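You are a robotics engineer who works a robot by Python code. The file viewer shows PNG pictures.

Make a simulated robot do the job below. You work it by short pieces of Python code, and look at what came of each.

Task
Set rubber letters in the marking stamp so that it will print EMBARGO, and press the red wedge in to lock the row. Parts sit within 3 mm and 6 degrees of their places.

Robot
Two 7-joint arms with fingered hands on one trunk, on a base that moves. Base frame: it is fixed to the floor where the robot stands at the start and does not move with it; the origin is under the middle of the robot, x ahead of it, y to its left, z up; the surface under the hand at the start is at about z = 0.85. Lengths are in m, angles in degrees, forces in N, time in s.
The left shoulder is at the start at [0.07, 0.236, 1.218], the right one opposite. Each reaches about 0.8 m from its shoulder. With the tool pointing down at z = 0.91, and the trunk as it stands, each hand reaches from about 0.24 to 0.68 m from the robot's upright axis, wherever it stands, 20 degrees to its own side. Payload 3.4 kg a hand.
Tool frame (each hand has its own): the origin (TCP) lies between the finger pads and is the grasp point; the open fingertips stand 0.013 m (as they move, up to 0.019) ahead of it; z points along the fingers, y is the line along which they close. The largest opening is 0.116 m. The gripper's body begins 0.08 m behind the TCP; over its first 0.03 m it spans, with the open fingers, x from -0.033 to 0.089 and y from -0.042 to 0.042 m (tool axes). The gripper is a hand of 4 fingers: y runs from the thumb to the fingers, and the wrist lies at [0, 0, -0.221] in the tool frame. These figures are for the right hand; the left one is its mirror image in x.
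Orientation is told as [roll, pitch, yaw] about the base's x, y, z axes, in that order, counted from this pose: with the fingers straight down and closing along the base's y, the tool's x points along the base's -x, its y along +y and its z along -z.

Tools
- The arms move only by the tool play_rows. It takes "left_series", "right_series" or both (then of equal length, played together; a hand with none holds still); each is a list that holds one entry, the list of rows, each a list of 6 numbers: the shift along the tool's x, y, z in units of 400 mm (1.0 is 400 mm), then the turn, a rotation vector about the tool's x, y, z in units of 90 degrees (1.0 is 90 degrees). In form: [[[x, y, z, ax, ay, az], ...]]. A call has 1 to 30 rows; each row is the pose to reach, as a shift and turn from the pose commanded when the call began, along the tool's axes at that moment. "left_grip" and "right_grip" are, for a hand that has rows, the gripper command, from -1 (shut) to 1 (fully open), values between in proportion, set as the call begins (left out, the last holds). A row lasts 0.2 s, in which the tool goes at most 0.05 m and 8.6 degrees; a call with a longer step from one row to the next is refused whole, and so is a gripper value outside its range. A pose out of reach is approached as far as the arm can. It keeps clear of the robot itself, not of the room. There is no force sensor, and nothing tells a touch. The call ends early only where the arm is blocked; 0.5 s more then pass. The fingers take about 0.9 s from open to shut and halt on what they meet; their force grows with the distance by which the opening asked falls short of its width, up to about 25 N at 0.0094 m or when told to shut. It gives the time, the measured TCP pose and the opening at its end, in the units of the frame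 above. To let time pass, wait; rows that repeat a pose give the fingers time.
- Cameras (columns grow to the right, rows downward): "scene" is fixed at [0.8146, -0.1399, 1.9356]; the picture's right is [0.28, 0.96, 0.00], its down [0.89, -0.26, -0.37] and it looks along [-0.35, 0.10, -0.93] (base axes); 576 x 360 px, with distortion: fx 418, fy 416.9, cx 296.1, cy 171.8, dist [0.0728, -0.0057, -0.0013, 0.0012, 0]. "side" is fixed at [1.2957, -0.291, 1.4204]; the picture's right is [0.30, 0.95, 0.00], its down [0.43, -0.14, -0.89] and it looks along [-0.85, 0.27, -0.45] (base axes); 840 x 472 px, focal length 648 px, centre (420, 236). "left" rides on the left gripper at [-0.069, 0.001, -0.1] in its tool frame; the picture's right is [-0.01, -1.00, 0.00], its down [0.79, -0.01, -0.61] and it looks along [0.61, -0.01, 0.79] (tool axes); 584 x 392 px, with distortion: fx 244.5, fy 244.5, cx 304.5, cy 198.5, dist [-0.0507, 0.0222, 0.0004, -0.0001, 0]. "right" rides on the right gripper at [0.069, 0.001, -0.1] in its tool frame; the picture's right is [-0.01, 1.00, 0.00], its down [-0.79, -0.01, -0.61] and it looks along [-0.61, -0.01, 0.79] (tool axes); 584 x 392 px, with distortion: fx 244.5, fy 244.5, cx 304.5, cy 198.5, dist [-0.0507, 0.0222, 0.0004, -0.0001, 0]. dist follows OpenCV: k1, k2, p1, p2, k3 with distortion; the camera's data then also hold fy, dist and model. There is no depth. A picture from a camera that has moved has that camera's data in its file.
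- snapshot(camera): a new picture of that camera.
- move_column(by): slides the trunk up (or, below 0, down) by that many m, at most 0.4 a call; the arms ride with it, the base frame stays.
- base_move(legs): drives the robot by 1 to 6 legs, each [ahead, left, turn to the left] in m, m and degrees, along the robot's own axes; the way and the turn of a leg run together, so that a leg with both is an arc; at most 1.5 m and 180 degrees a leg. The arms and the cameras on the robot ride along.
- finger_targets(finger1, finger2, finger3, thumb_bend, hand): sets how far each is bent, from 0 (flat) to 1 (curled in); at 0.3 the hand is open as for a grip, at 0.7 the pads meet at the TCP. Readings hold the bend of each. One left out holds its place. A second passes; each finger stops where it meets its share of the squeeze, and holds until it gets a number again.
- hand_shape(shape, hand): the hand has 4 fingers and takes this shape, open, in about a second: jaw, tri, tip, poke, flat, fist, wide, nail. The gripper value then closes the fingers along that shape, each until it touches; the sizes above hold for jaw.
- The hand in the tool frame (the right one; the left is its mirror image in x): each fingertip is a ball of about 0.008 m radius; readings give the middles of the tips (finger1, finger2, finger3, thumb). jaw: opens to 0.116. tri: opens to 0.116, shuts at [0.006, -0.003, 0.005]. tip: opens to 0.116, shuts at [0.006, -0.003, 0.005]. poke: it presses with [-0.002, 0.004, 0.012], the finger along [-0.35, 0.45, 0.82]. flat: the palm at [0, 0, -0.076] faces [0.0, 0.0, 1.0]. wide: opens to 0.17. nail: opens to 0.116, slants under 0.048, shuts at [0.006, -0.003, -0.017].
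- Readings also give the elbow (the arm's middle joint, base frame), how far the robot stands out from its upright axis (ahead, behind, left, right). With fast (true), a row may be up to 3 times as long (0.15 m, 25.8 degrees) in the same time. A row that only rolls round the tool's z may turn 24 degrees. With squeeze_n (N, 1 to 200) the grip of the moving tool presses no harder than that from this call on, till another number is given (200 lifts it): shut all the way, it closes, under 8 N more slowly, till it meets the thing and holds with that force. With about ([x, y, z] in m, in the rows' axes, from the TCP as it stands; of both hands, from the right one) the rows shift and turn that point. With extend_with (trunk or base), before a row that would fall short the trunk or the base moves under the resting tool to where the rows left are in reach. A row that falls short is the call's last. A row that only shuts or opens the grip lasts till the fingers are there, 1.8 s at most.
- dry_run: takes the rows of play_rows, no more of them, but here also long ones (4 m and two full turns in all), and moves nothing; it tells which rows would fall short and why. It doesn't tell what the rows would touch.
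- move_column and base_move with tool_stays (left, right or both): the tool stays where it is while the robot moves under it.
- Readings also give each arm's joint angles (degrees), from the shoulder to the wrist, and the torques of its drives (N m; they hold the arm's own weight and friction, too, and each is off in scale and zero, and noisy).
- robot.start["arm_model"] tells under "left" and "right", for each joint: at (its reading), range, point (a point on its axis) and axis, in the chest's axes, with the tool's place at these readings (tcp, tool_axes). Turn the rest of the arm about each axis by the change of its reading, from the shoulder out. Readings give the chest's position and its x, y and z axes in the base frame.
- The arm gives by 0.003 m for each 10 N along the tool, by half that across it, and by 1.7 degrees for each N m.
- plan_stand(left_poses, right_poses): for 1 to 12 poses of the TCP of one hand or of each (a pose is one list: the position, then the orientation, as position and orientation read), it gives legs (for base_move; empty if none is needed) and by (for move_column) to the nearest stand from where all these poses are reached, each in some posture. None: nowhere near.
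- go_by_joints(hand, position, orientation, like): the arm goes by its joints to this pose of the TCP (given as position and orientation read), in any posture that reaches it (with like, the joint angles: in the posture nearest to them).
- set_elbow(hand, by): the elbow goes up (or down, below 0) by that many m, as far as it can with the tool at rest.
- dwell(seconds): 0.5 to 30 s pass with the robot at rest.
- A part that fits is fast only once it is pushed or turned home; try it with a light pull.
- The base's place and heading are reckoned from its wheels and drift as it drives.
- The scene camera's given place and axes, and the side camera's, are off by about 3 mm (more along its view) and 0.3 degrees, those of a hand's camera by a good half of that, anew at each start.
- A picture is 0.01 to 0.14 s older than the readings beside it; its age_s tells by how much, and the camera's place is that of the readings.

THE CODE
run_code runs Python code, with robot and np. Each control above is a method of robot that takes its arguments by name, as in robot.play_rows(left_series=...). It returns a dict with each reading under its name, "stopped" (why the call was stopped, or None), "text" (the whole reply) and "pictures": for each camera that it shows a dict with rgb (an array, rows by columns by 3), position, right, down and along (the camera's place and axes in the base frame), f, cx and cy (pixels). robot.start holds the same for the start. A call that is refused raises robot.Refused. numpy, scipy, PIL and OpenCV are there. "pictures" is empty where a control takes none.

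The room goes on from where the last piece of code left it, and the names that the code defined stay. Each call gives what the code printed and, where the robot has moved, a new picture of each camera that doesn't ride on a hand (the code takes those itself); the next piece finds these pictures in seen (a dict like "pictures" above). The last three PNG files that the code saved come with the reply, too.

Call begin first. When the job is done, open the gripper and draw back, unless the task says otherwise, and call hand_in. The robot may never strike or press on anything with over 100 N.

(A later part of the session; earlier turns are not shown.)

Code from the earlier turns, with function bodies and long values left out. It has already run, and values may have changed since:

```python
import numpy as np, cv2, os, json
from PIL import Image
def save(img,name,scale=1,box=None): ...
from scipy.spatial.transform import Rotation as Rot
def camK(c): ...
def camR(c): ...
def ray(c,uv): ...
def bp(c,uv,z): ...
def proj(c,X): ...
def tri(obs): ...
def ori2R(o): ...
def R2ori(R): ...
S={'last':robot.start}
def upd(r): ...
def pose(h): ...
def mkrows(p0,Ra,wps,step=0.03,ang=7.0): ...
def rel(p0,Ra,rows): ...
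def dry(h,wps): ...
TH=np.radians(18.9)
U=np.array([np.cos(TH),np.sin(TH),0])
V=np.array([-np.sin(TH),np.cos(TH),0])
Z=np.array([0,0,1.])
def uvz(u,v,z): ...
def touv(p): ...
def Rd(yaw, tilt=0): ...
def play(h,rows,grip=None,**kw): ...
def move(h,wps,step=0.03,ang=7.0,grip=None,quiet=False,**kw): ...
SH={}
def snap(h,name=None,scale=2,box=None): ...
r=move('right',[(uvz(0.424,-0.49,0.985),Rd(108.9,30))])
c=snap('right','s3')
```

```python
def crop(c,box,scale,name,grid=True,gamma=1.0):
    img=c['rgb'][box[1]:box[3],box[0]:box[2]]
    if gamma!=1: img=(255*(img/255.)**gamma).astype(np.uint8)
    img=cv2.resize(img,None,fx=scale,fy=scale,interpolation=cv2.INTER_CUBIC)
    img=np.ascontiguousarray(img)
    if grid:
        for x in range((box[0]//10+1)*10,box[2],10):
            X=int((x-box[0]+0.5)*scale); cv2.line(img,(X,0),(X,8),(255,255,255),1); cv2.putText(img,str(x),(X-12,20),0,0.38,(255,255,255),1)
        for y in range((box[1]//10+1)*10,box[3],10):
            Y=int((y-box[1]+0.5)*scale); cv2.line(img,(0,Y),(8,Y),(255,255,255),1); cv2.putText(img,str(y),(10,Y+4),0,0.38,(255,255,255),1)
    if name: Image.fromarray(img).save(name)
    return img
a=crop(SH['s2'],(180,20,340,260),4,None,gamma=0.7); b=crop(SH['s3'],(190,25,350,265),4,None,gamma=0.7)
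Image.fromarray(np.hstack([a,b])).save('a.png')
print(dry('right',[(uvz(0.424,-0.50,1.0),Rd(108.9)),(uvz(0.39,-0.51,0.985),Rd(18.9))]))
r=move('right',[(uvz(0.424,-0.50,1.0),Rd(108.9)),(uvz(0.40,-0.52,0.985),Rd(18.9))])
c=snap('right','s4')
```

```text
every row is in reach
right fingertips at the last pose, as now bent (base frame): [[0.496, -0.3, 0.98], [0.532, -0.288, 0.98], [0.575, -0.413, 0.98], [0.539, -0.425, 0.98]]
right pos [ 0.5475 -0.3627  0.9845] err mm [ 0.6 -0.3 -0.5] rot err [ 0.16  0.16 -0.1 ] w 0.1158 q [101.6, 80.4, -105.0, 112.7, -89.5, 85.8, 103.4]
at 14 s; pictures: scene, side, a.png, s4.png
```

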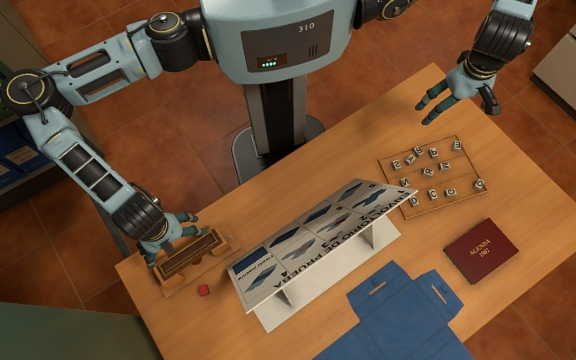

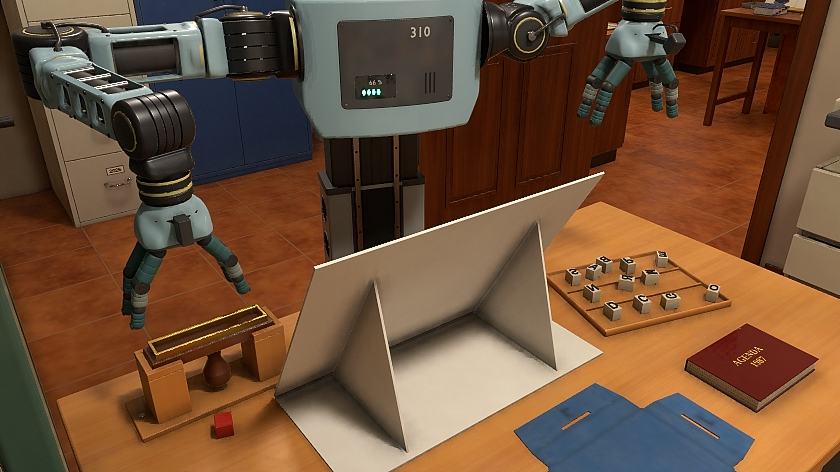

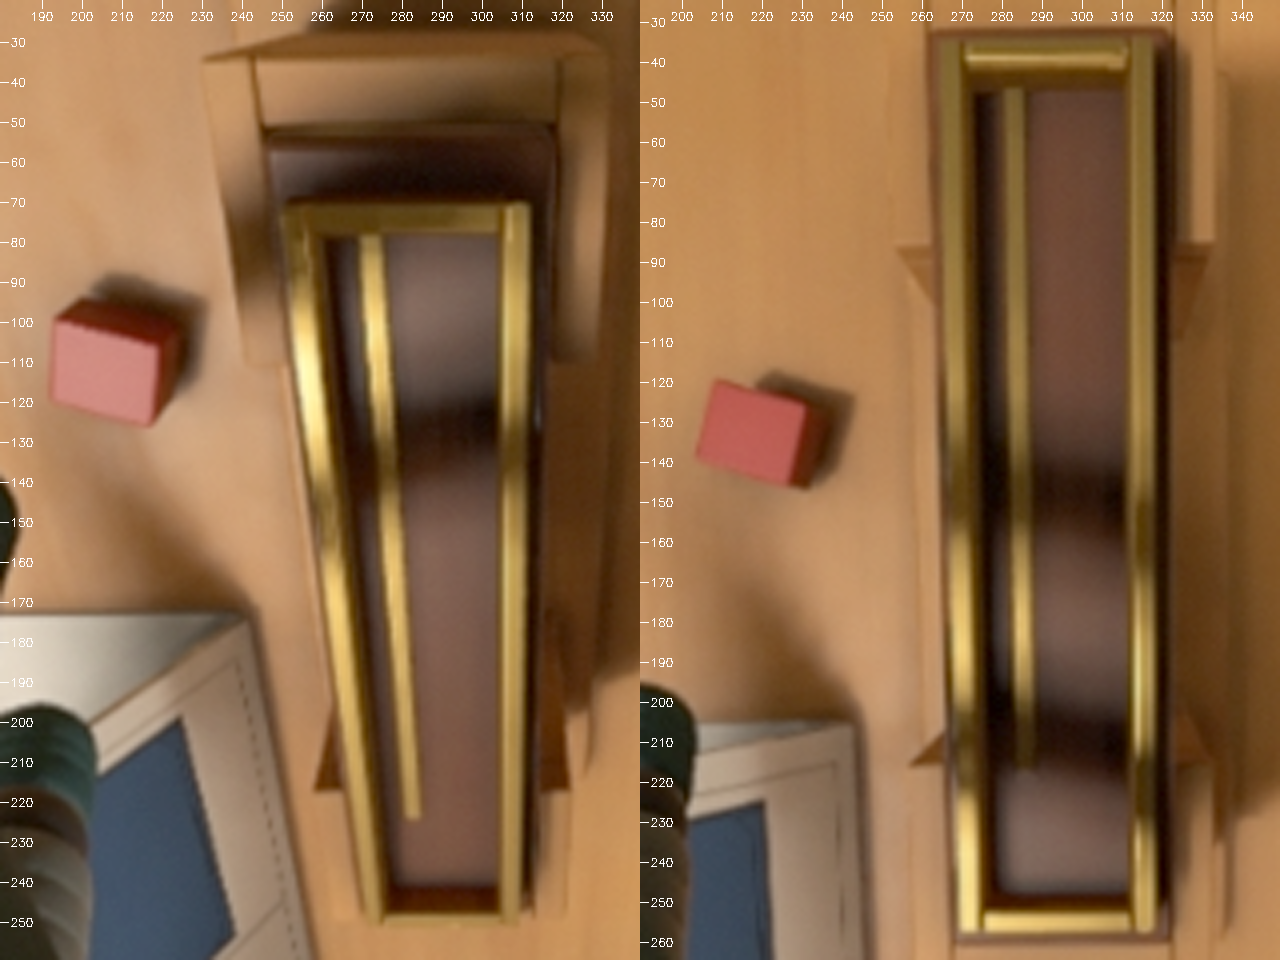

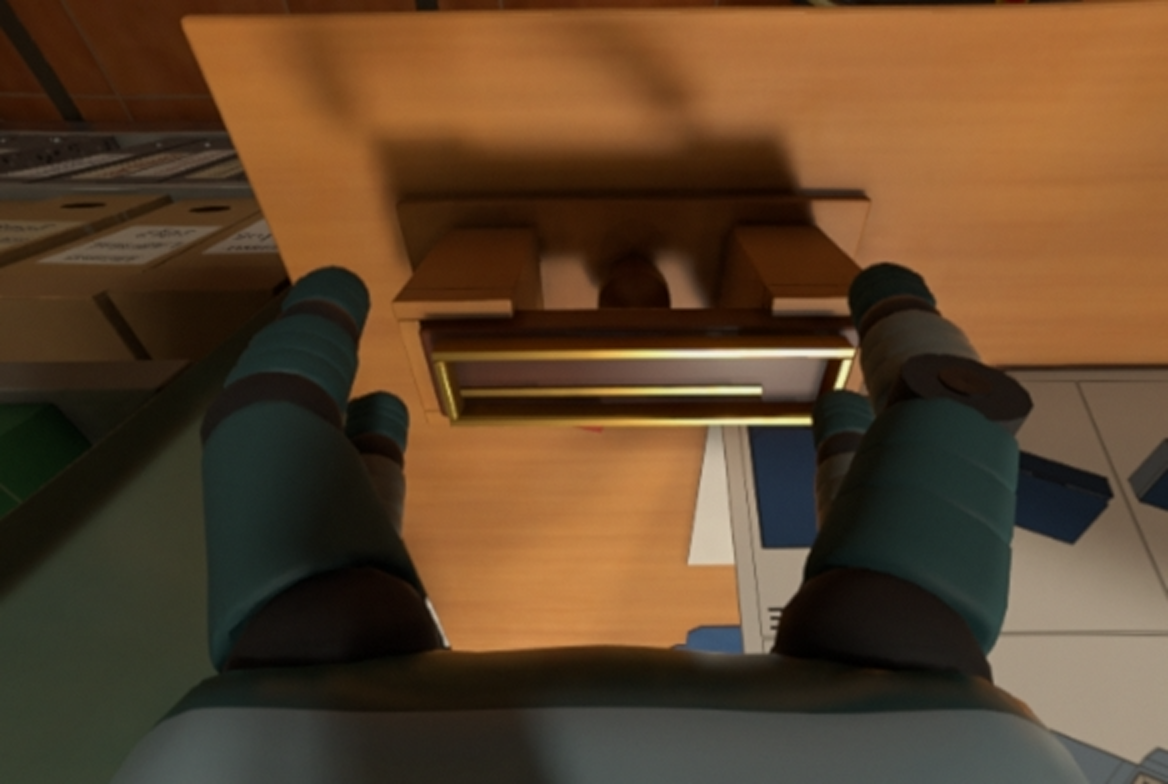

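```python
r=move('right',[(uvz(0.40,-0.52,1.05),Rd(60))])
print(dry('left',[(np.array([0.52,0.34,1.0]),Rd(0,-35))]))
r=move('left',[(np.array([0.53,0.345,0.99]),Rd(0,-35))])
c=snap('left','t1')
print(c['position'],c['along'])
```

```text
right pos [ 0.5473 -0.3631  1.0509] err mm [ 0.4 -0.7  0.9] rot err [0.14 0.04 0.2 ] w 0.1158 q [107.3, 80.1, -99.9, 112.2, -84.5, 95.2, 62.0]
left hand would fall short: row 2 (row 2: joint 4 at its end (1 is at the shoulder); short by 0.049 m and 11.0 degrees; the last pose is in reach with the trunk moved by 0.05 m; with extend_with the robot looks for a place from which the rows are in reach)
left fingertips at the last pose, as now bent (base frame): [[0.539, 0.406, 1.006], [0.507, 0.406, 0.985], [0.507, 0.274, 0.985], [0.538, 0.274, 1.006]]
left pos [0.5301 0.3449 0.9879] err mm [ 0.1 -0.1 -2.1] rot err [ 0.08  0.1  -0.24] w 0.1159 q [28.1, 112.2, -48.7, 143.8, 52.4, -40.8, 152.1]
[0.5284 0.3457 1.1112] [-0.0432 -0.0013 -0.9991]
at 18 s; pictures: scene, side, t1.png
```

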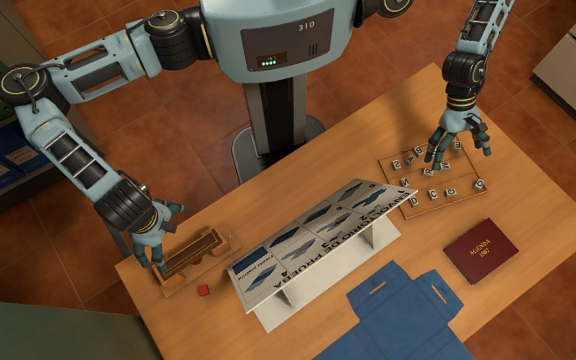

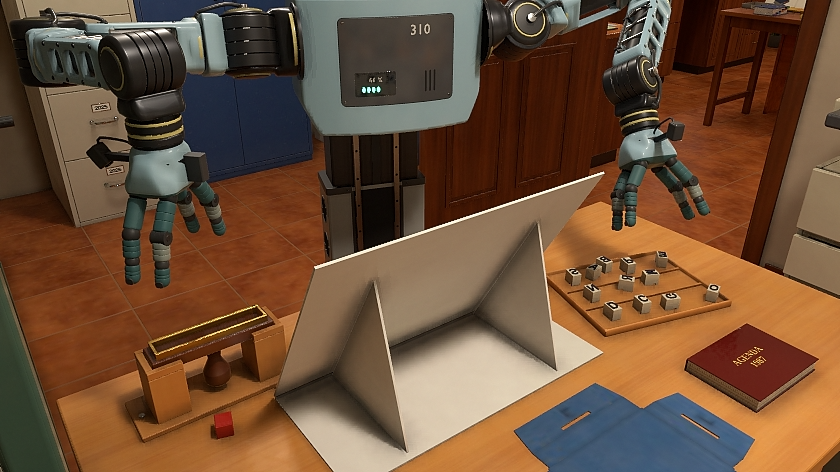

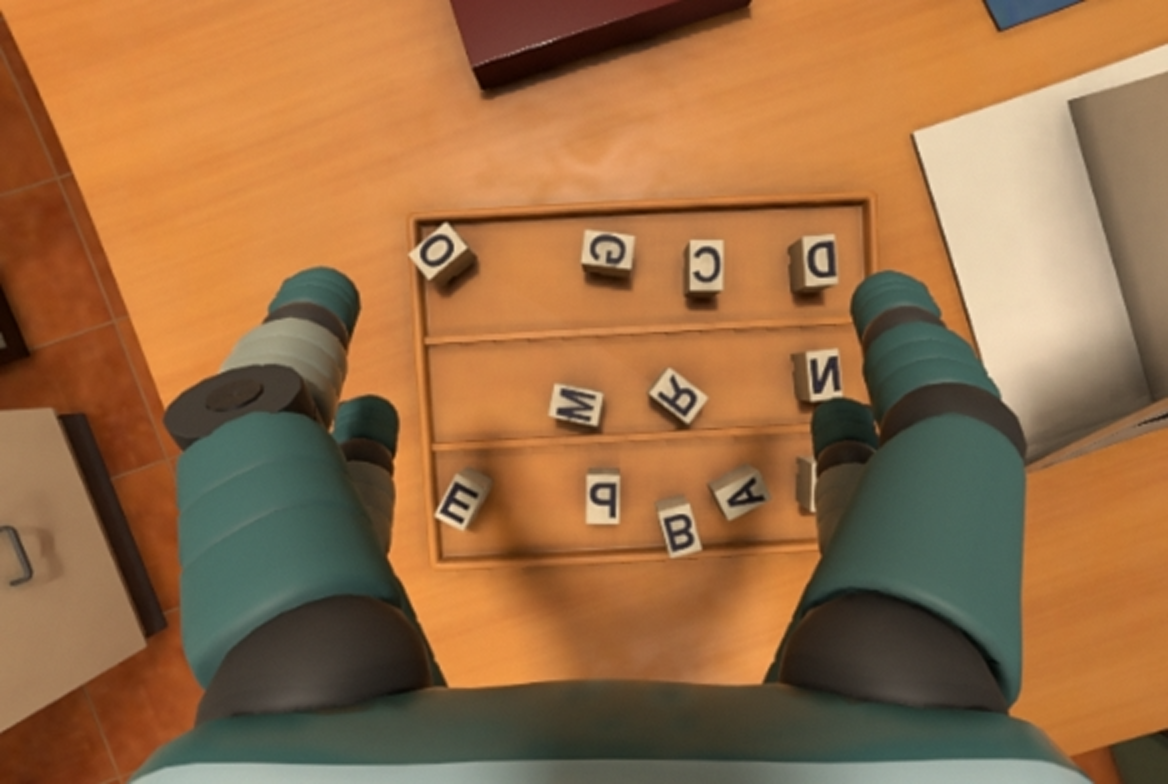

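```python
crop(SH['t1'],(195,90,445,290),5,'a.png')
def grip(h,g,n=1,**kw):
    return upd(robot.play_rows(**{h+'_series':[[[0,0,0,0,0,0]]*n],h+'_grip':float(g)},**kw))
r=upd(robot.hand_shape(shape='tip',hand='right'))
print(r['right_fingertips'],r['right_bend'],r['right_grip_width'])
for g in [0,-0.3,-0.5,-0.6,-0.8,-1,-0.4]:
    r=grip('right',g)
    print(g,r['right_fingertips'],r['right_bend'],r['right_grip_width'])
c=snap('right','r')
```

```text
[[0.0188, 0.0665, 0.0048], [-0.0187, 0.0655, 0.0051], [-0.0184, -0.066, 0.0046], [0.0184, -0.0662, 0.0047]] [0.3, 0.3, 0.3, 0.3] 0.1158
0 [[0.0197, 0.0367, 0.0052], [-0.0192, 0.0373, 0.0048], [-0.018, -0.0374, 0.0049], [0.0197, -0.0363, 0.0037]] [0.5, 0.5, 0.5, 0.5] 0.0571
-0.3 [[0.0191, 0.0283, 0.0041], [-0.0195, 0.0275, 0.0038], [-0.0178, -0.0271, 0.004], [0.019, -0.0279, 0.0056]] [0.56, 0.57, 0.57, 0.56] 0.0398
-0.5 [[0.0191, 0.0222, 0.0036], [-0.0195, 0.0221, 0.004], [-0.0192, -0.0214, 0.0058], [0.0194, -0.0218, 0.0042]] [0.61, 0.61, 0.61, 0.6] 0.0285
-0.6 [[0.0191, 0.0191, 0.0039], [-0.0188, 0.0186, 0.0055], [-0.0192, -0.0185, 0.0051], [0.0198, -0.0197, 0.004]] [0.62, 0.62, 0.63, 0.63] 0.0218
-0.8 [[0.0188, 0.0128, 0.0044], [-0.0185, 0.0131, 0.0041], [-0.0196, -0.0121, 0.005], [0.0188, -0.0131, 0.0054]] [0.67, 0.67, 0.67, 0.66] 0.0104
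-1 [[0.019, 0.0061, 0.0051], [-0.0186, 0.0056, 0.0035], [-0.0186, -0.0029, 0.0049], [0.02, -0.0043, 0.0043]] [0.71, 0.71, 0.72, 0.7] 0.0
-0.4 [[0.0192, 0.0252, 0.0044], [-0.0189, 0.0254, 0.005], [-0.019, -0.025, 0.004], [0.0195, -0.0253, 0.0048]] [0.58, 0.58, 0.58, 0.58] 0.0339
at 27 s; pictures: scene, side, a.png, r.png
```

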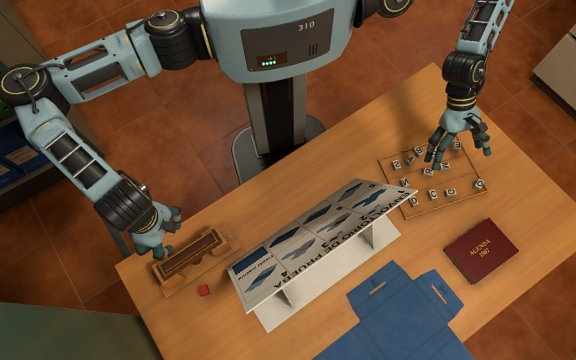

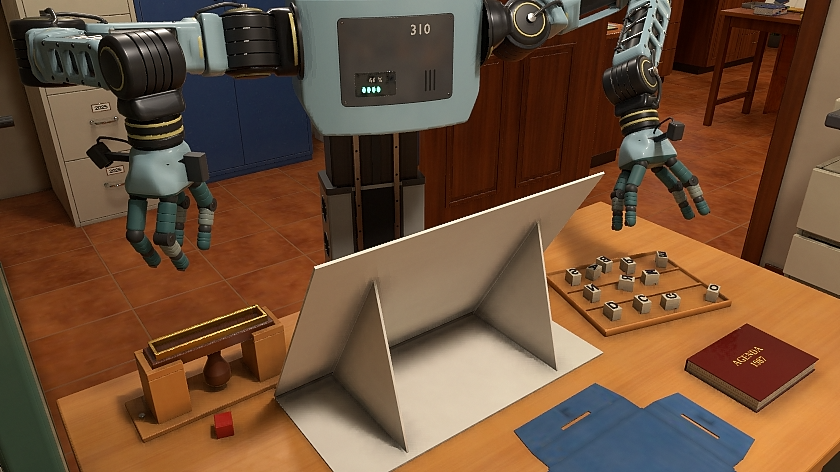

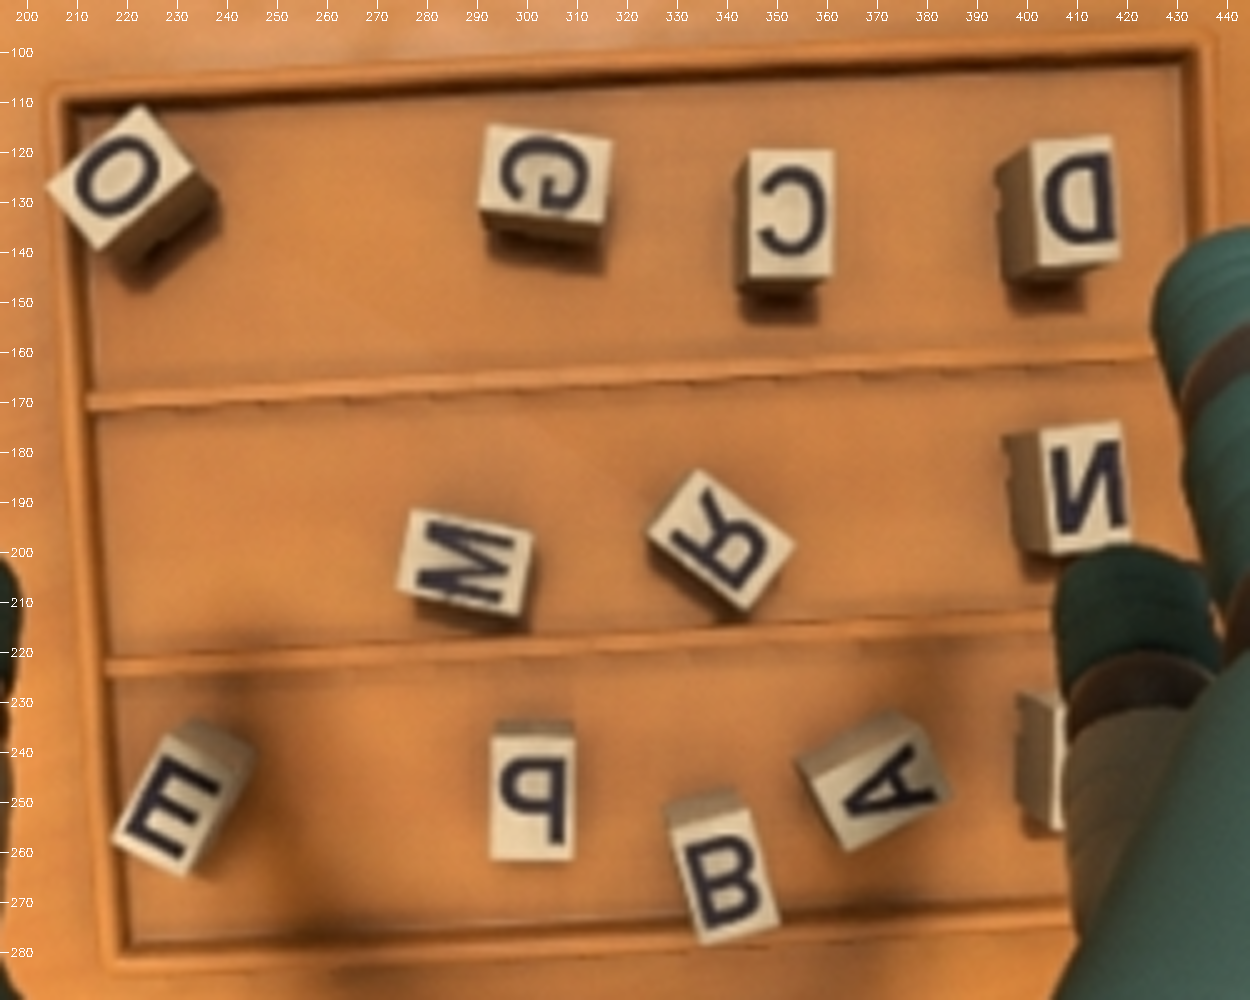

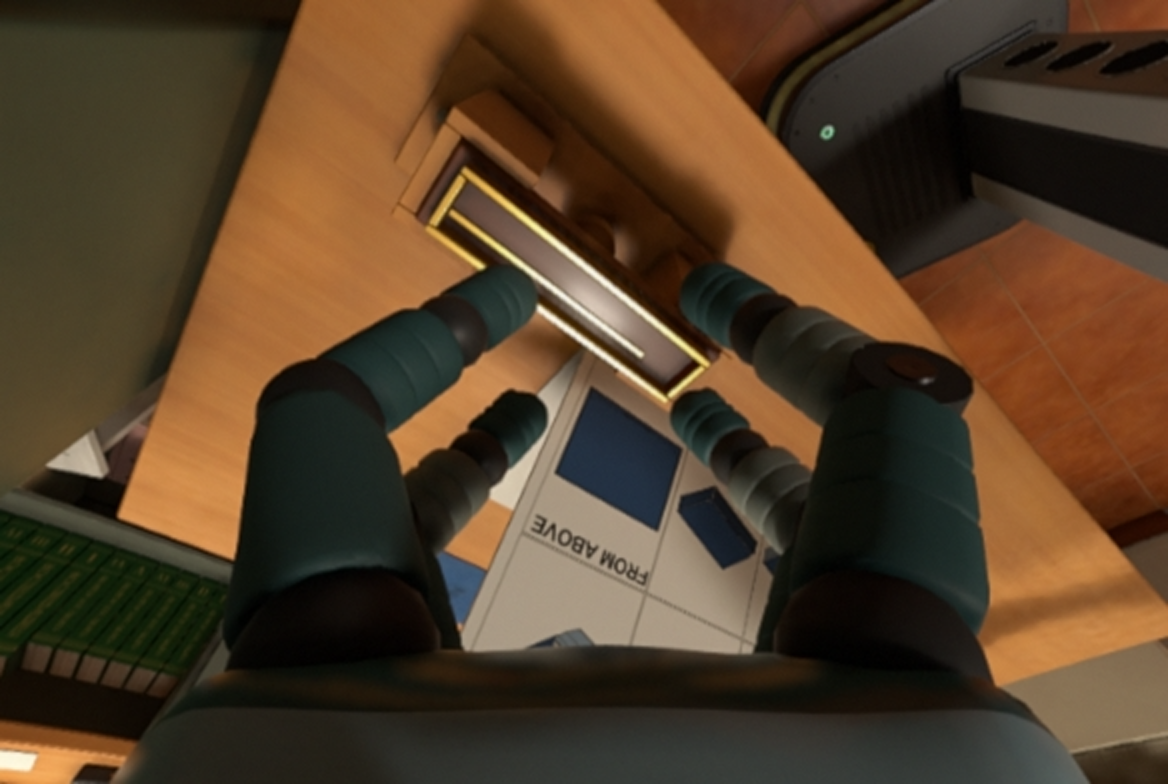

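```python
def sample(c,X,interp=cv2.INTER_CUBIC):
    sh=X.shape[:-1]
    Y=(X.reshape(-1,3)-c['position'])@camR(c)
    K,d=camK(c); x=Y[:,0]/Y[:,2]; y=Y[:,1]/Y[:,2]; r2=x*x+y*y
    k=1+d[0]*r2+d[1]*r2*r2
    xd=x*k+2*d[2]*x*y+d[3]*(r2+2*x*x); yd=y*k+d[2]*(r2+2*y*y)+2*d[3]*x*y
    mx=(K[0,0]*xd+K[0,2]).reshape(sh).astype(np.float32); my=(K[1,1]*yd+K[1,2]).reshape(sh).astype(np.float32)
    return cv2.remap(c['rgb'],mx,my,interp)
def rect(c,u0,u1,v0,v1,z,res=0.00015,gamma=0.8,tick=0.005):
    # picture as seen from robot: up=+u, left=+v
    us=np.arange(u1,u0,-res); vs=np.arange(v1,v0,-res)
    X=us[:,None,None]*U+vs[None,:,None]*V+z*Z
    img=sample(c,X); img=np.ascontiguousarray((255*(img/255.)**gamma).astype(np.uint8))
    for k in range(int(np.ceil(v0/tick)),int(np.floor(v1/tick))+1):
        x=int(round((v1-k*tick)/res)); cv2.line(img,(x,0),(x,6),(255,255,255),1)
        if k%2==0: cv2.putText(img,'%d'%round(k*tick*1e3),(x-14,18),0,0.38,(255,255,255),1)
    for k in range(int(np.ceil(u0/tick)),int(np.floor(u1/tick))+1):
        y=int(round((u1-k*tick)/res)); cv2.line(img,(0,y),(6,y),(255,255,255),1)
        if k%2==0: cv2.putText(img,'%d'%round(k*tick*1e3),(8,y+4),0,0.38,(255,255,255),1)
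    return img
ims=[rect(SH[k],0.400,0.450,-0.585,-0.415,0.94,0.00015) for k in ['s2','s3','s4','r']]
Image.fromarray(np.vstack(ims)).save('a.png')
a=crop(SH['s2'],(180,80,240,140),10,None,gamma=0.7); b=crop(SH['s3'],(190,105,250,165),10,None,gamma=0.7)
Image.fromarray(np.hstack([a,b])).save('b.png')
```

```text
at 27 s; pictures: a.png, b.png
```

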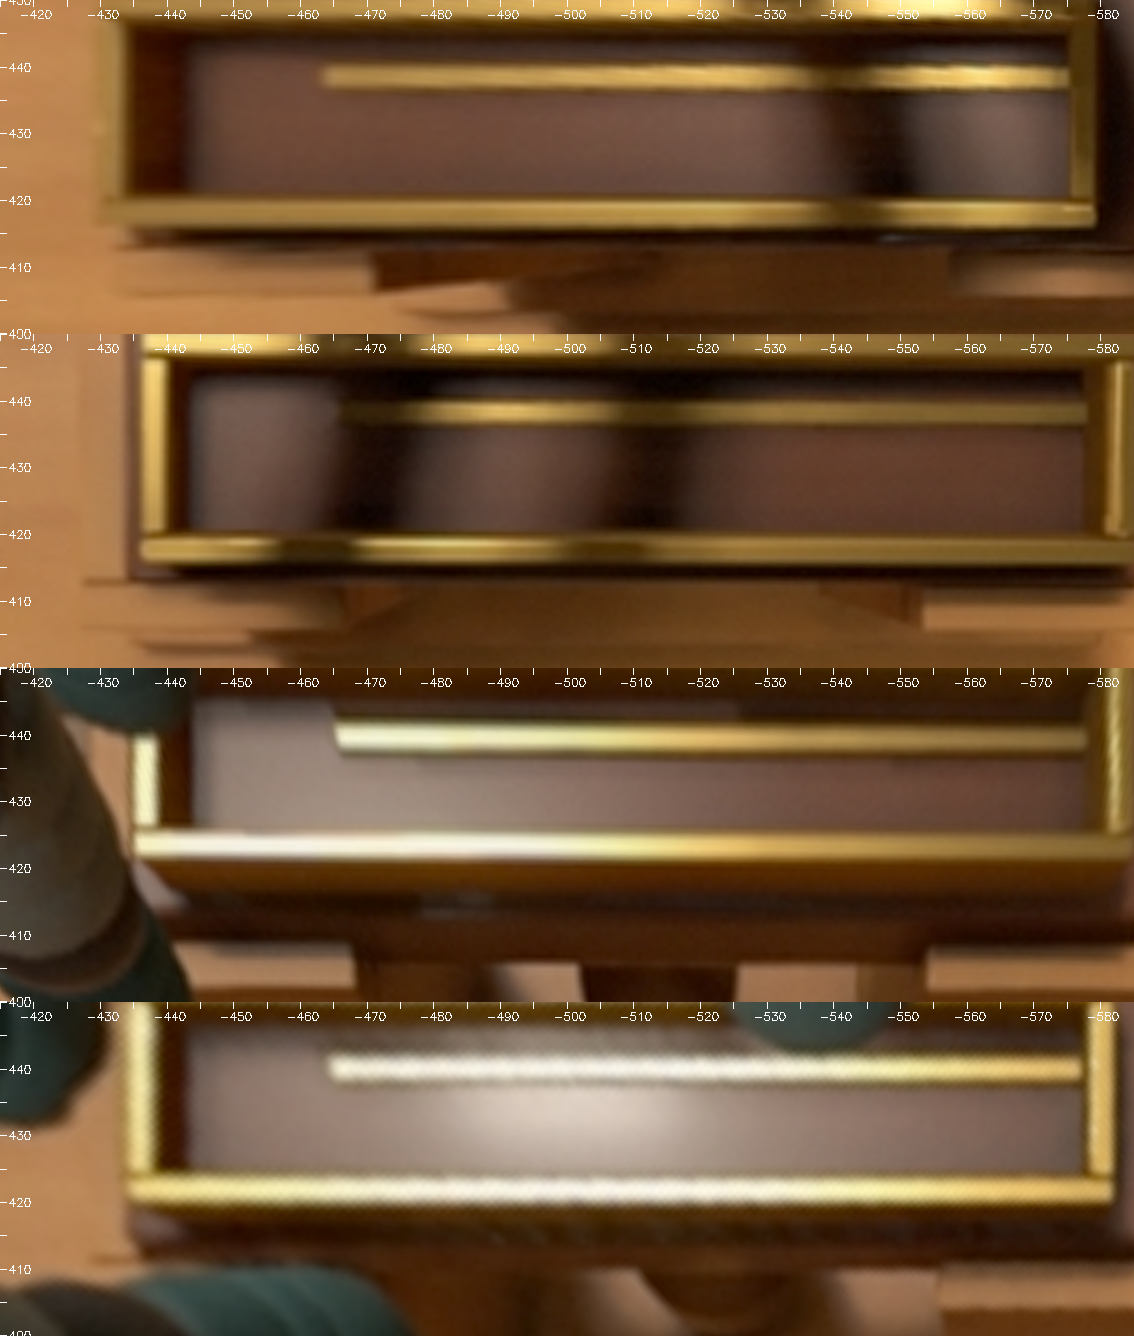

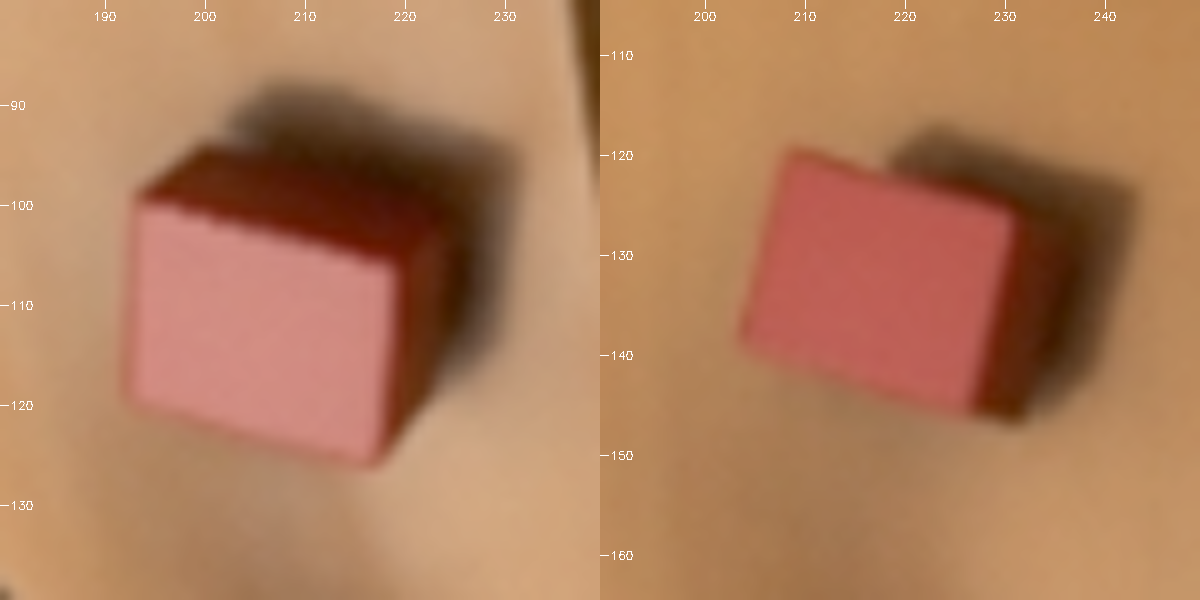

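```python
cen=np.array([0.52,0.35,0])
views=[(0,0.96),(-60,0.95),(-120,0.96),(-180,0.95),(-240,0.96)]
ims=[]
for i,(yaw,z) in enumerate(views):
    R=Rd(yaw); p=cen-0.03*R[:,0]+Z*z
    t=dry('left',[(p,R)])
    if not t.startswith('every'): print(yaw,t); continue
    r=move('left',[(p,R)])
    c=snap('left'); SH['t%d'%(i+2)]=c; ims.append(c['rgb'])
ims+= [np.zeros_like(ims[0])]*(6-len(ims))
Image.fromarray(np.vstack([np.hstack(ims[0:2]),np.hstack(ims[2:4]),np.hstack(ims[4:6])])).save('a.png')
```

```text
left pos [0.5483 0.3513 0.9609] err mm [-1.7  1.3  0.9] rot err [-0.4  0.3 -0.1] w 0.1159 q [32.3, 69.7, -31.6, 112.6, 75.3, -98.5, 122.2]
left pos [0.5375 0.3228 0.9508] err mm [ 2.5 -1.2  0.8] rot err [ 0.29 -0.3   0.4 ] w 0.1159 q [33.1, 69.5, -36.1, 117.7, 73.7, -96.7, 68.7]
left pos [0.5049 0.3252 0.9586] err mm [-0.1  1.2 -1.4] rot err [ 0.21 -0.24 -0.2 ] w 0.1159 q [30.7, 79.0, -35.9, 125.4, 79.2, -91.5, 10.9]
left pos [0.4886 0.3508 0.9516] err mm [-1.4  0.8  1.6] rot err [0.1 0.2 0.2] w 0.1159 q [27.1, 88.1, -36.9, 126.1, 82.9, -83.3, -52.4]
left pos [0.5065 0.3743 0.96  ] err mm [ 1.5 -1.7  0. ] rot err [-0.37  0.25 -0.1 ] w 0.1159 q [28.0, 88.0, -35.3, 120.3, 85.2, -84.6, -118.7]
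at 38 s; pictures: scene, side, a.png
```

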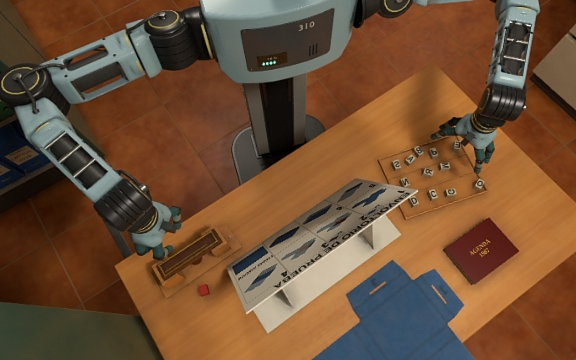

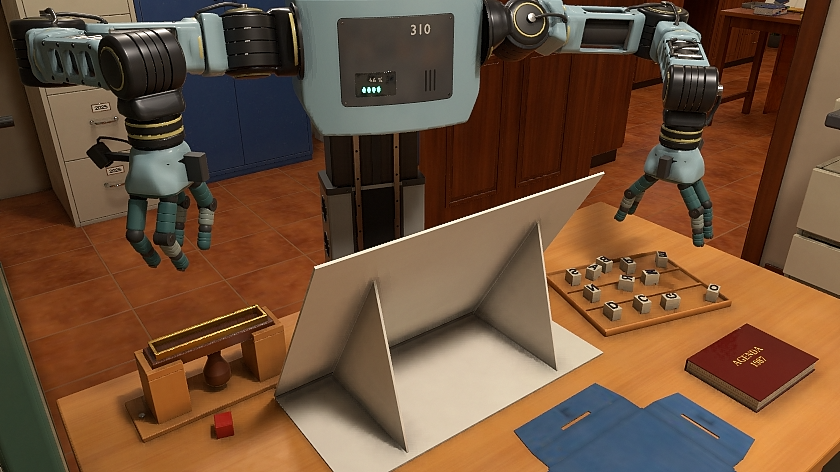

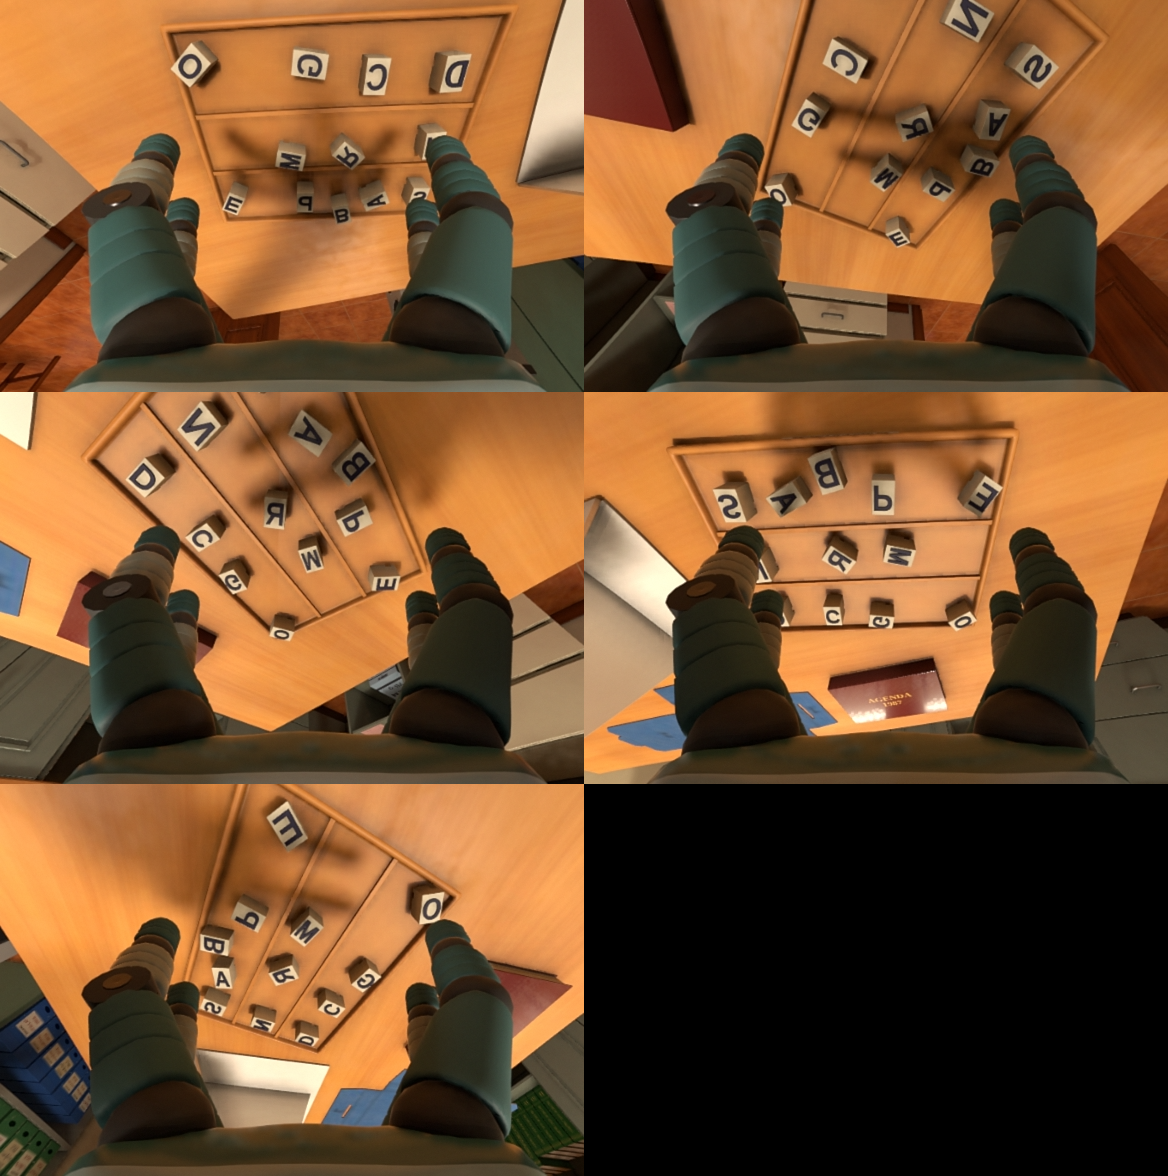

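```python
from scipy.optimize import least_squares
from scipy.ndimage import map_coordinates, gaussian_filter
cor={'O':([(141,104),(197,171),(100,251),(47,186)],(-1,1)),
'G':([(487,124),(612,141),(603,224),(479,207)],(-1,0)),
'C':([(749,149),(834,149),(833,277),(748,278)],(0,-1)),
'D':([(1030,140),(1113,136),(1120,259),(1036,265)],(0,-1)),
'M':([(411,509),(535,531),(520,617),(397,593)],(-1,0)),
'R':([(698,469),(796,543),(746,611),(647,536)],(1,1)),
'N':([(1039,428),(1121,422),(1132,548),(1049,554)],(0,-1)),
'E':([(171,731),(245,766),(186,876),(112,841)],(-0.5,1)),
'P':([(491,735),(575,735),(574,860),(490,860)],(0,-1)),
'B':([(669,826),(749,808),(781,926),(701,945)],(0,1)),
'A':([(805,781),(917,727),(953,797),(846,851)],(-1,0.4))}
ZT=0.878
LET={}
for k,(cs,up) in cor.items():
    X=np.array([bp(SH['t1'],(x/5-0.5+195,y/5-0.5+90),ZT) for x,y in cs])
    e1=(X[1]-X[0]+X[2]-X[3])/2; e2=(X[2]-X[1]+X[3]-X[0])/2
    e=e1 if np.linalg.norm(e1)>np.linalg.norm(e2) else e2
    if e@np.array([-up[1],-up[0],0])<0: e=-e
    LET[k]=np.r_[X.mean(0),np.degrees(np.arctan2(e[1],e[0]))]
    print(k,LET[k],np.linalg.norm(e1),np.linalg.norm(e2))
def lframe(l):
    a=np.radians(l[3]); up=np.array([np.cos(a),np.sin(a),0]); rt=np.array([np.sin(a),-np.cos(a),0]); return np.array(l[:3]),up,rt
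def patch(c,l,half=0.02,res=0.00025):
    o,up,rt=lframe(l); n=int(round(half/res)); s=np.arange(-n,n+1)*res
    return sample(c,o-s[:,None,None]*up+s[None,:,None]*rt)
keys=list(LET)
def sheet(views,L,ks,name,fix=lambda c:c):
    rows=[np.hstack([patch(fix(SH[v]),L[k],0.018,0.0003) for k in ks]) for v in views]
    Image.fromarray(np.vstack(rows)).save(name)
sheet(['t%d'%i for i in range(1,7)],LET,keys,'a.png')
```

```text
O [  0.5878   0.4274   0.878  129.7908] 0.01634343676428025 0.02390242771236368
G [ 0.5886  0.3467  0.878  82.5693] 0.023794334801547537 0.01575577429246283
C [0.5816 0.3    0.878  0.054 ] 0.016202046939991683 0.024314838736602968
D [0.5849 0.2455 0.878  3.8567] 0.016233749260869075 0.023623344956191852
M [ 0.5149  0.3615  0.878  79.7387] 0.024005764294000403 0.01651323967690329
R [   0.5195    0.3126    0.878  -126.6265] 0.023714147041067623 0.016090404165530883
N [0.5298 0.2424 0.878  6.1265] 0.01617761747520614 0.024350282271687184
E [  0.4677   0.4172   0.878  151.4853] 0.015869365264395915 0.024758000723732933
P [ 0.4695  0.3485  0.878  -0.1887] 0.01621782980062418 0.024470152998929552
B [   0.4541    0.3111    0.878  -164.3162] 0.015939690631932006 0.02434853469834698
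A [  0.4713   0.2811   0.878  116.6456] 0.023645668995617937 0.015803605007256544
at 38 s; pictures: a.png
```

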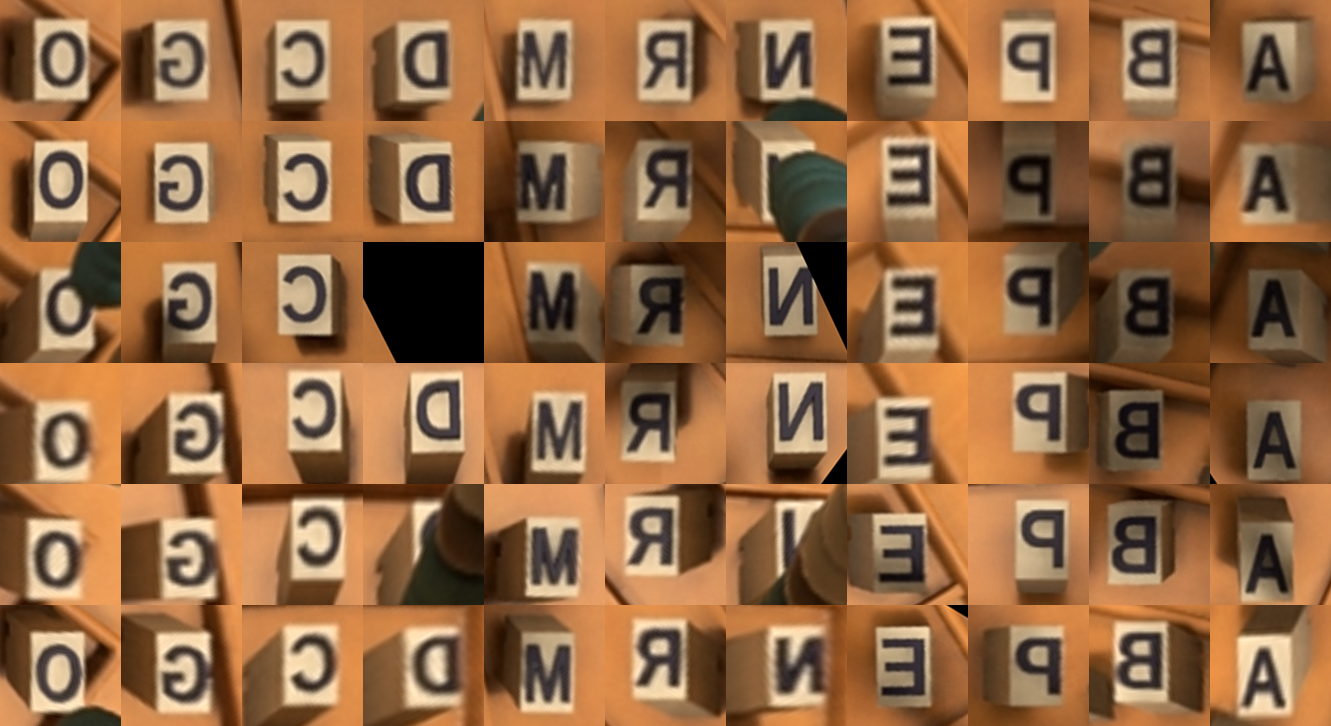

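```python
RES=0.0002
def gray(p): return p.astype(np.float32)@np.array([0.3,0.4,0.3],np.float32)
TW,THh=38,56
TPL={}
def mktpl(c,l):
    g=gray(patch(c,l,0.02,RES)); n=g.shape[0]//2
    return g[n-THh:n+THh+1,n-TW:n+TW+1].copy()
for k in keys: TPL[k]=mktpl(SH['t1'],LET[k])
def match(c,l,k,srch=0.008,angs=(0,)):
    best=None
    for da in angs:
        l2=np.array(l,float); l2[3]+=da
        g=gray(patch(c,l2,0.012+srch,RES))
        m=cv2.matchTemplate(g,TPL[k],cv2.TM_CCOEFF_NORMED)
        iy,ix=np.unravel_index(m.argmax(),m.shape); s=m.max()
        dx=dy=0
        if 0<ix<m.shape[1]-1: dx=0.5*(m[iy,ix-1]-m[iy,ix+1])/(m[iy,ix-1]-2*s+m[iy,ix+1])
        if 0<iy<m.shape[0]-1: dy=0.5*(m[iy-1,ix]-m[iy+1,ix])/(m[iy-1,ix]-2*s+m[iy+1,ix])
        o,up,rt=lframe(l2)
        X=o+rt*(ix+dx-(m.shape[1]-1)/2)*RES-up*(iy+dy-(m.shape[0]-1)/2)*RES
        if best is None or s>best[0]: best=(s,X,l2[3])
    return best
HE={'left':np.zeros(6),'right':np.zeros(6)}
def fixc(c,he):
    d=dict(c); R=camR(c); d['position']=c['position']+R@he[:3]
    R2=R@Rot.from_rotvec(he[3:]).as_matrix(); d['right'],d['down'],d['along']=R2.T
    return d
def BA(h,views,L,ks,thr=0.85,pn=0.0003,rn=0.001,iters=2,verbose=True):
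    L={k:L[k].copy() for k in ks}; he=HE[h].copy()
    for it in range(iters):
        obs=[]
        for i,v in enumerate(views):
            c=fixc(SH[v],he)
            for j,k in enumerate(ks):
                s,X,a=match(c,L[k],k)
                if s>thr: obs.append((i,j,proj(c,X)[0],s))
        nv,nk=len(views),len(ks)
        def f(x):
            he_=x[:6]; z=x[6]; xy=x[7:7+2*nk].reshape(nk,2); dv=x[7+2*nk:].reshape(nv,6)
            cs=[fixc(fixc(SH[v],he_),dv[i]) for i,v in enumerate(views)]
            res=[(proj(cs[i],np.r_[xy[j],z])[0]-uv)/0.2 for i,j,uv,s in obs]
            return np.r_[np.ravel(res),he_[:3]/0.002,he_[3:]/0.003,(dv[:,:3]/pn).ravel(),(dv[:,3:]/rn).ravel()]
        x0=np.r_[he,L[ks[0]][2],np.ravel([L[k][:2] for k in ks]),np.zeros(6*nv)]
        so=least_squares(f,x0,x_scale=1e-3,loss='soft_l1'); x=so.x
        he=x[:6]
        for j,k in enumerate(ks): L[k][:2]=x[7+2*j:9+2*j]; L[k][2]=x[6]
        if verbose: print(len(obs),'rms px',0.2*np.sqrt(np.mean(so.fun[:2*len(obs)]**2)),'he mm',he[:3]*1e3,'deg',np.degrees(he[3:]),'z',x[6])
    dv=x[7+2*nk:].reshape(nv,6)
    if verbose:
        print(np.c_[dv[:,:3]*1e3,np.degrees(dv[:,3:])])
        C=np.linalg.inv(so.jac.T@so.jac); print('sd',np.sqrt(np.diag(C))[:7]*1e3)
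    return he,L
tv=['t%d'%i for i in range(1,7)]
he,L2=BA('left',tv,LET,keys)
HE['left']=he; LET=L2
for k in keys: print(k,LET[k])
sheet(tv,LET,keys,'a.png',lambda c:fixc(c,he))
```

```text
53 rms px 0.057230751303056916 he mm [ 1.106  -1.5869 -0.7837] deg [-0.1498  0.2326  0.0858] z 0.8773359750235175
53 rms px 0.05648284510417502 he mm [ 1.0996 -1.6021 -0.7735] deg [-0.1524  0.2337  0.0836] z 0.8773316166928881
[[ 0.011  -0.0583  0.1644  0.0087 -0.0013  0.0122]
 [-0.1725 -0.3843 -0.1786  0.0285 -0.0223  0.0151]
 [ 0.0019 -0.0535 -0.142   0.0031  0.0005  0.0148]
 [ 0.8119  0.2866 -0.0879 -0.0232  0.0565 -0.0034]
 [ 0.195  -0.1067 -0.0716  0.0008  0.043  -0.0213]
 [-0.9658  0.2985  0.6944 -0.0338 -0.05   -0.0092]]
sd [0.4244 0.5531 1.8223 1.1749 1.9556 2.684  1.2793]
O [  0.5892   0.4255   0.8773 129.7908]
G [ 0.59    0.3445  0.8773 82.5693]
C [0.5829 0.2976 0.8773 0.054 ]
D [0.5861 0.2427 0.8773 3.8567]
M [ 0.516   0.3595  0.8773 79.7387]
R [   0.5205    0.3103    0.8773 -126.6265]
N [0.5308 0.2397 0.8773 6.1265]
E [  0.4688   0.4155   0.8773 151.4853]
P [ 0.4702  0.3465  0.8773 -0.1887]
B [   0.4547    0.3089    0.8773 -164.3162]
A [  0.4719   0.2788   0.8773 116.6456]
at 38 s; pictures: a.png
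```

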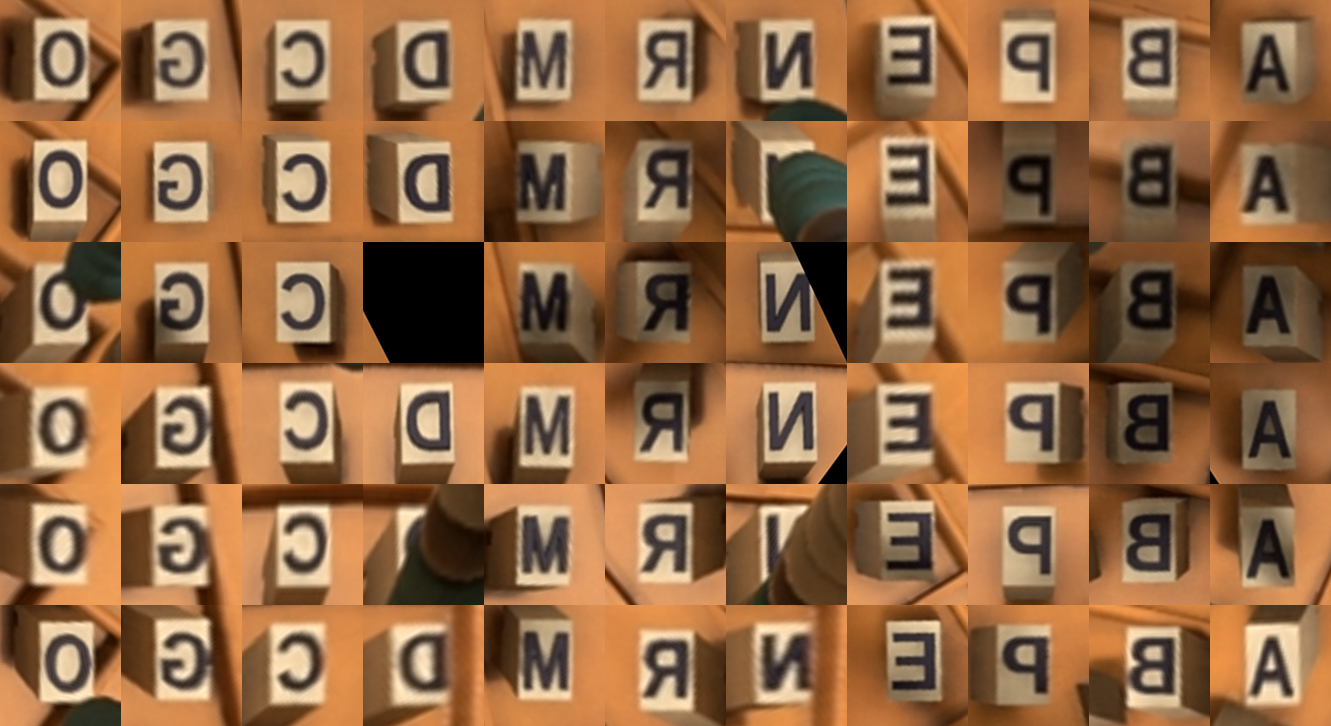

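```python
def boxpts(l,W=0.016,Ln=0.024,H=0.024):
    o,up,rt=lframe(l)
    top=[o+sx*W/2*rt+sy*Ln/2*up for sx,sy in [(-1,1),(1,1),(1,-1),(-1,-1)]]
    return np.array(top+[t-Z*H for t in top])
EDG=[(0,1),(1,2),(2,3),(3,0),(4,5),(5,6),(6,7),(7,4),(0,4),(1,5),(2,6),(3,7)]
def overlay(c,box,scale,segs=[],balls=[],gamma=0.8,dots=[]):
    img=crop(c,box,scale,None,gamma=gamma)
    T=lambda uv:tuple(np.round((np.array(uv)-box[:2]+0.5)*scale*16-8).astype(int).tolist())
    for a,b in segs:
        pts=proj(c,np.linspace(a,b,8))
        for p,q in zip(pts[:-1],pts[1:]): cv2.line(img,T(p),T(q),(0,255,0),1,cv2.LINE_AA,4)
    for o,rad in balls:
        d=o-c['position']; D=np.linalg.norm(d); d/=D; a=np.cross(d,[0.3,0.5,0.1]); a/=np.linalg.norm(a); b=np.cross(d,a)
        t=np.linspace(0,2*np.pi,40); rr=rad*D/np.sqrt(D*D-rad*rad)
        pts=proj(c,o+rr*(np.outer(np.cos(t),a)+np.outer(np.sin(t),b)))
        for p,q in zip(pts[:-1],pts[1:]): cv2.line(img,T(p),T(q),(255,255,0),1,cv2.LINE_AA,4)
    for X in dots: cv2.circle(img,T(proj(c,X)[0]),32,(0,255,255),-1,cv2.LINE_AA,4)
    return img
def bsegs(B): return [(B[i],B[j]) for i,j in EDG]
def around(c,X,hw,hh=None):
    hh=hh or hw
    uv=proj(c,X)[0]; x=int(np.clip(uv[0]-hw,0,c['rgb'].shape[1]-2*hw)); y=int(np.clip(uv[1]-hh,0,c['rgb'].shape[0]-2*hh))
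    return (x,y,x+2*hw,y+2*hh)
ims=[];ims2=[]
for v,k in [('t5','G'),('t5','M'),('t4','G'),('t6','R')]:
    c=fixc(SH[v],HE['left']); B=boxpts(LET[k]); bx=around(c,B.mean(0),22)
    ims.append(overlay(c,bx,7,bsegs(B),gamma=0.6)); ims2.append(overlay(c,bx,7,gamma=0.6))
Image.fromarray(np.vstack([np.hstack(ims),np.hstack(ims2)])).save('a.png')
c=fixc(SH['t6'],HE['left']); p,R=SH['t6']['tcp']
tips=np.array(S['last']['left_fingertips'])
Image.fromarray(overlay(c,(120,120,490,250),3,balls=[(p+R@t,0.008) for t in tips])).save('b.png')
```

```text
at 38 s; pictures: a.png, b.png
```

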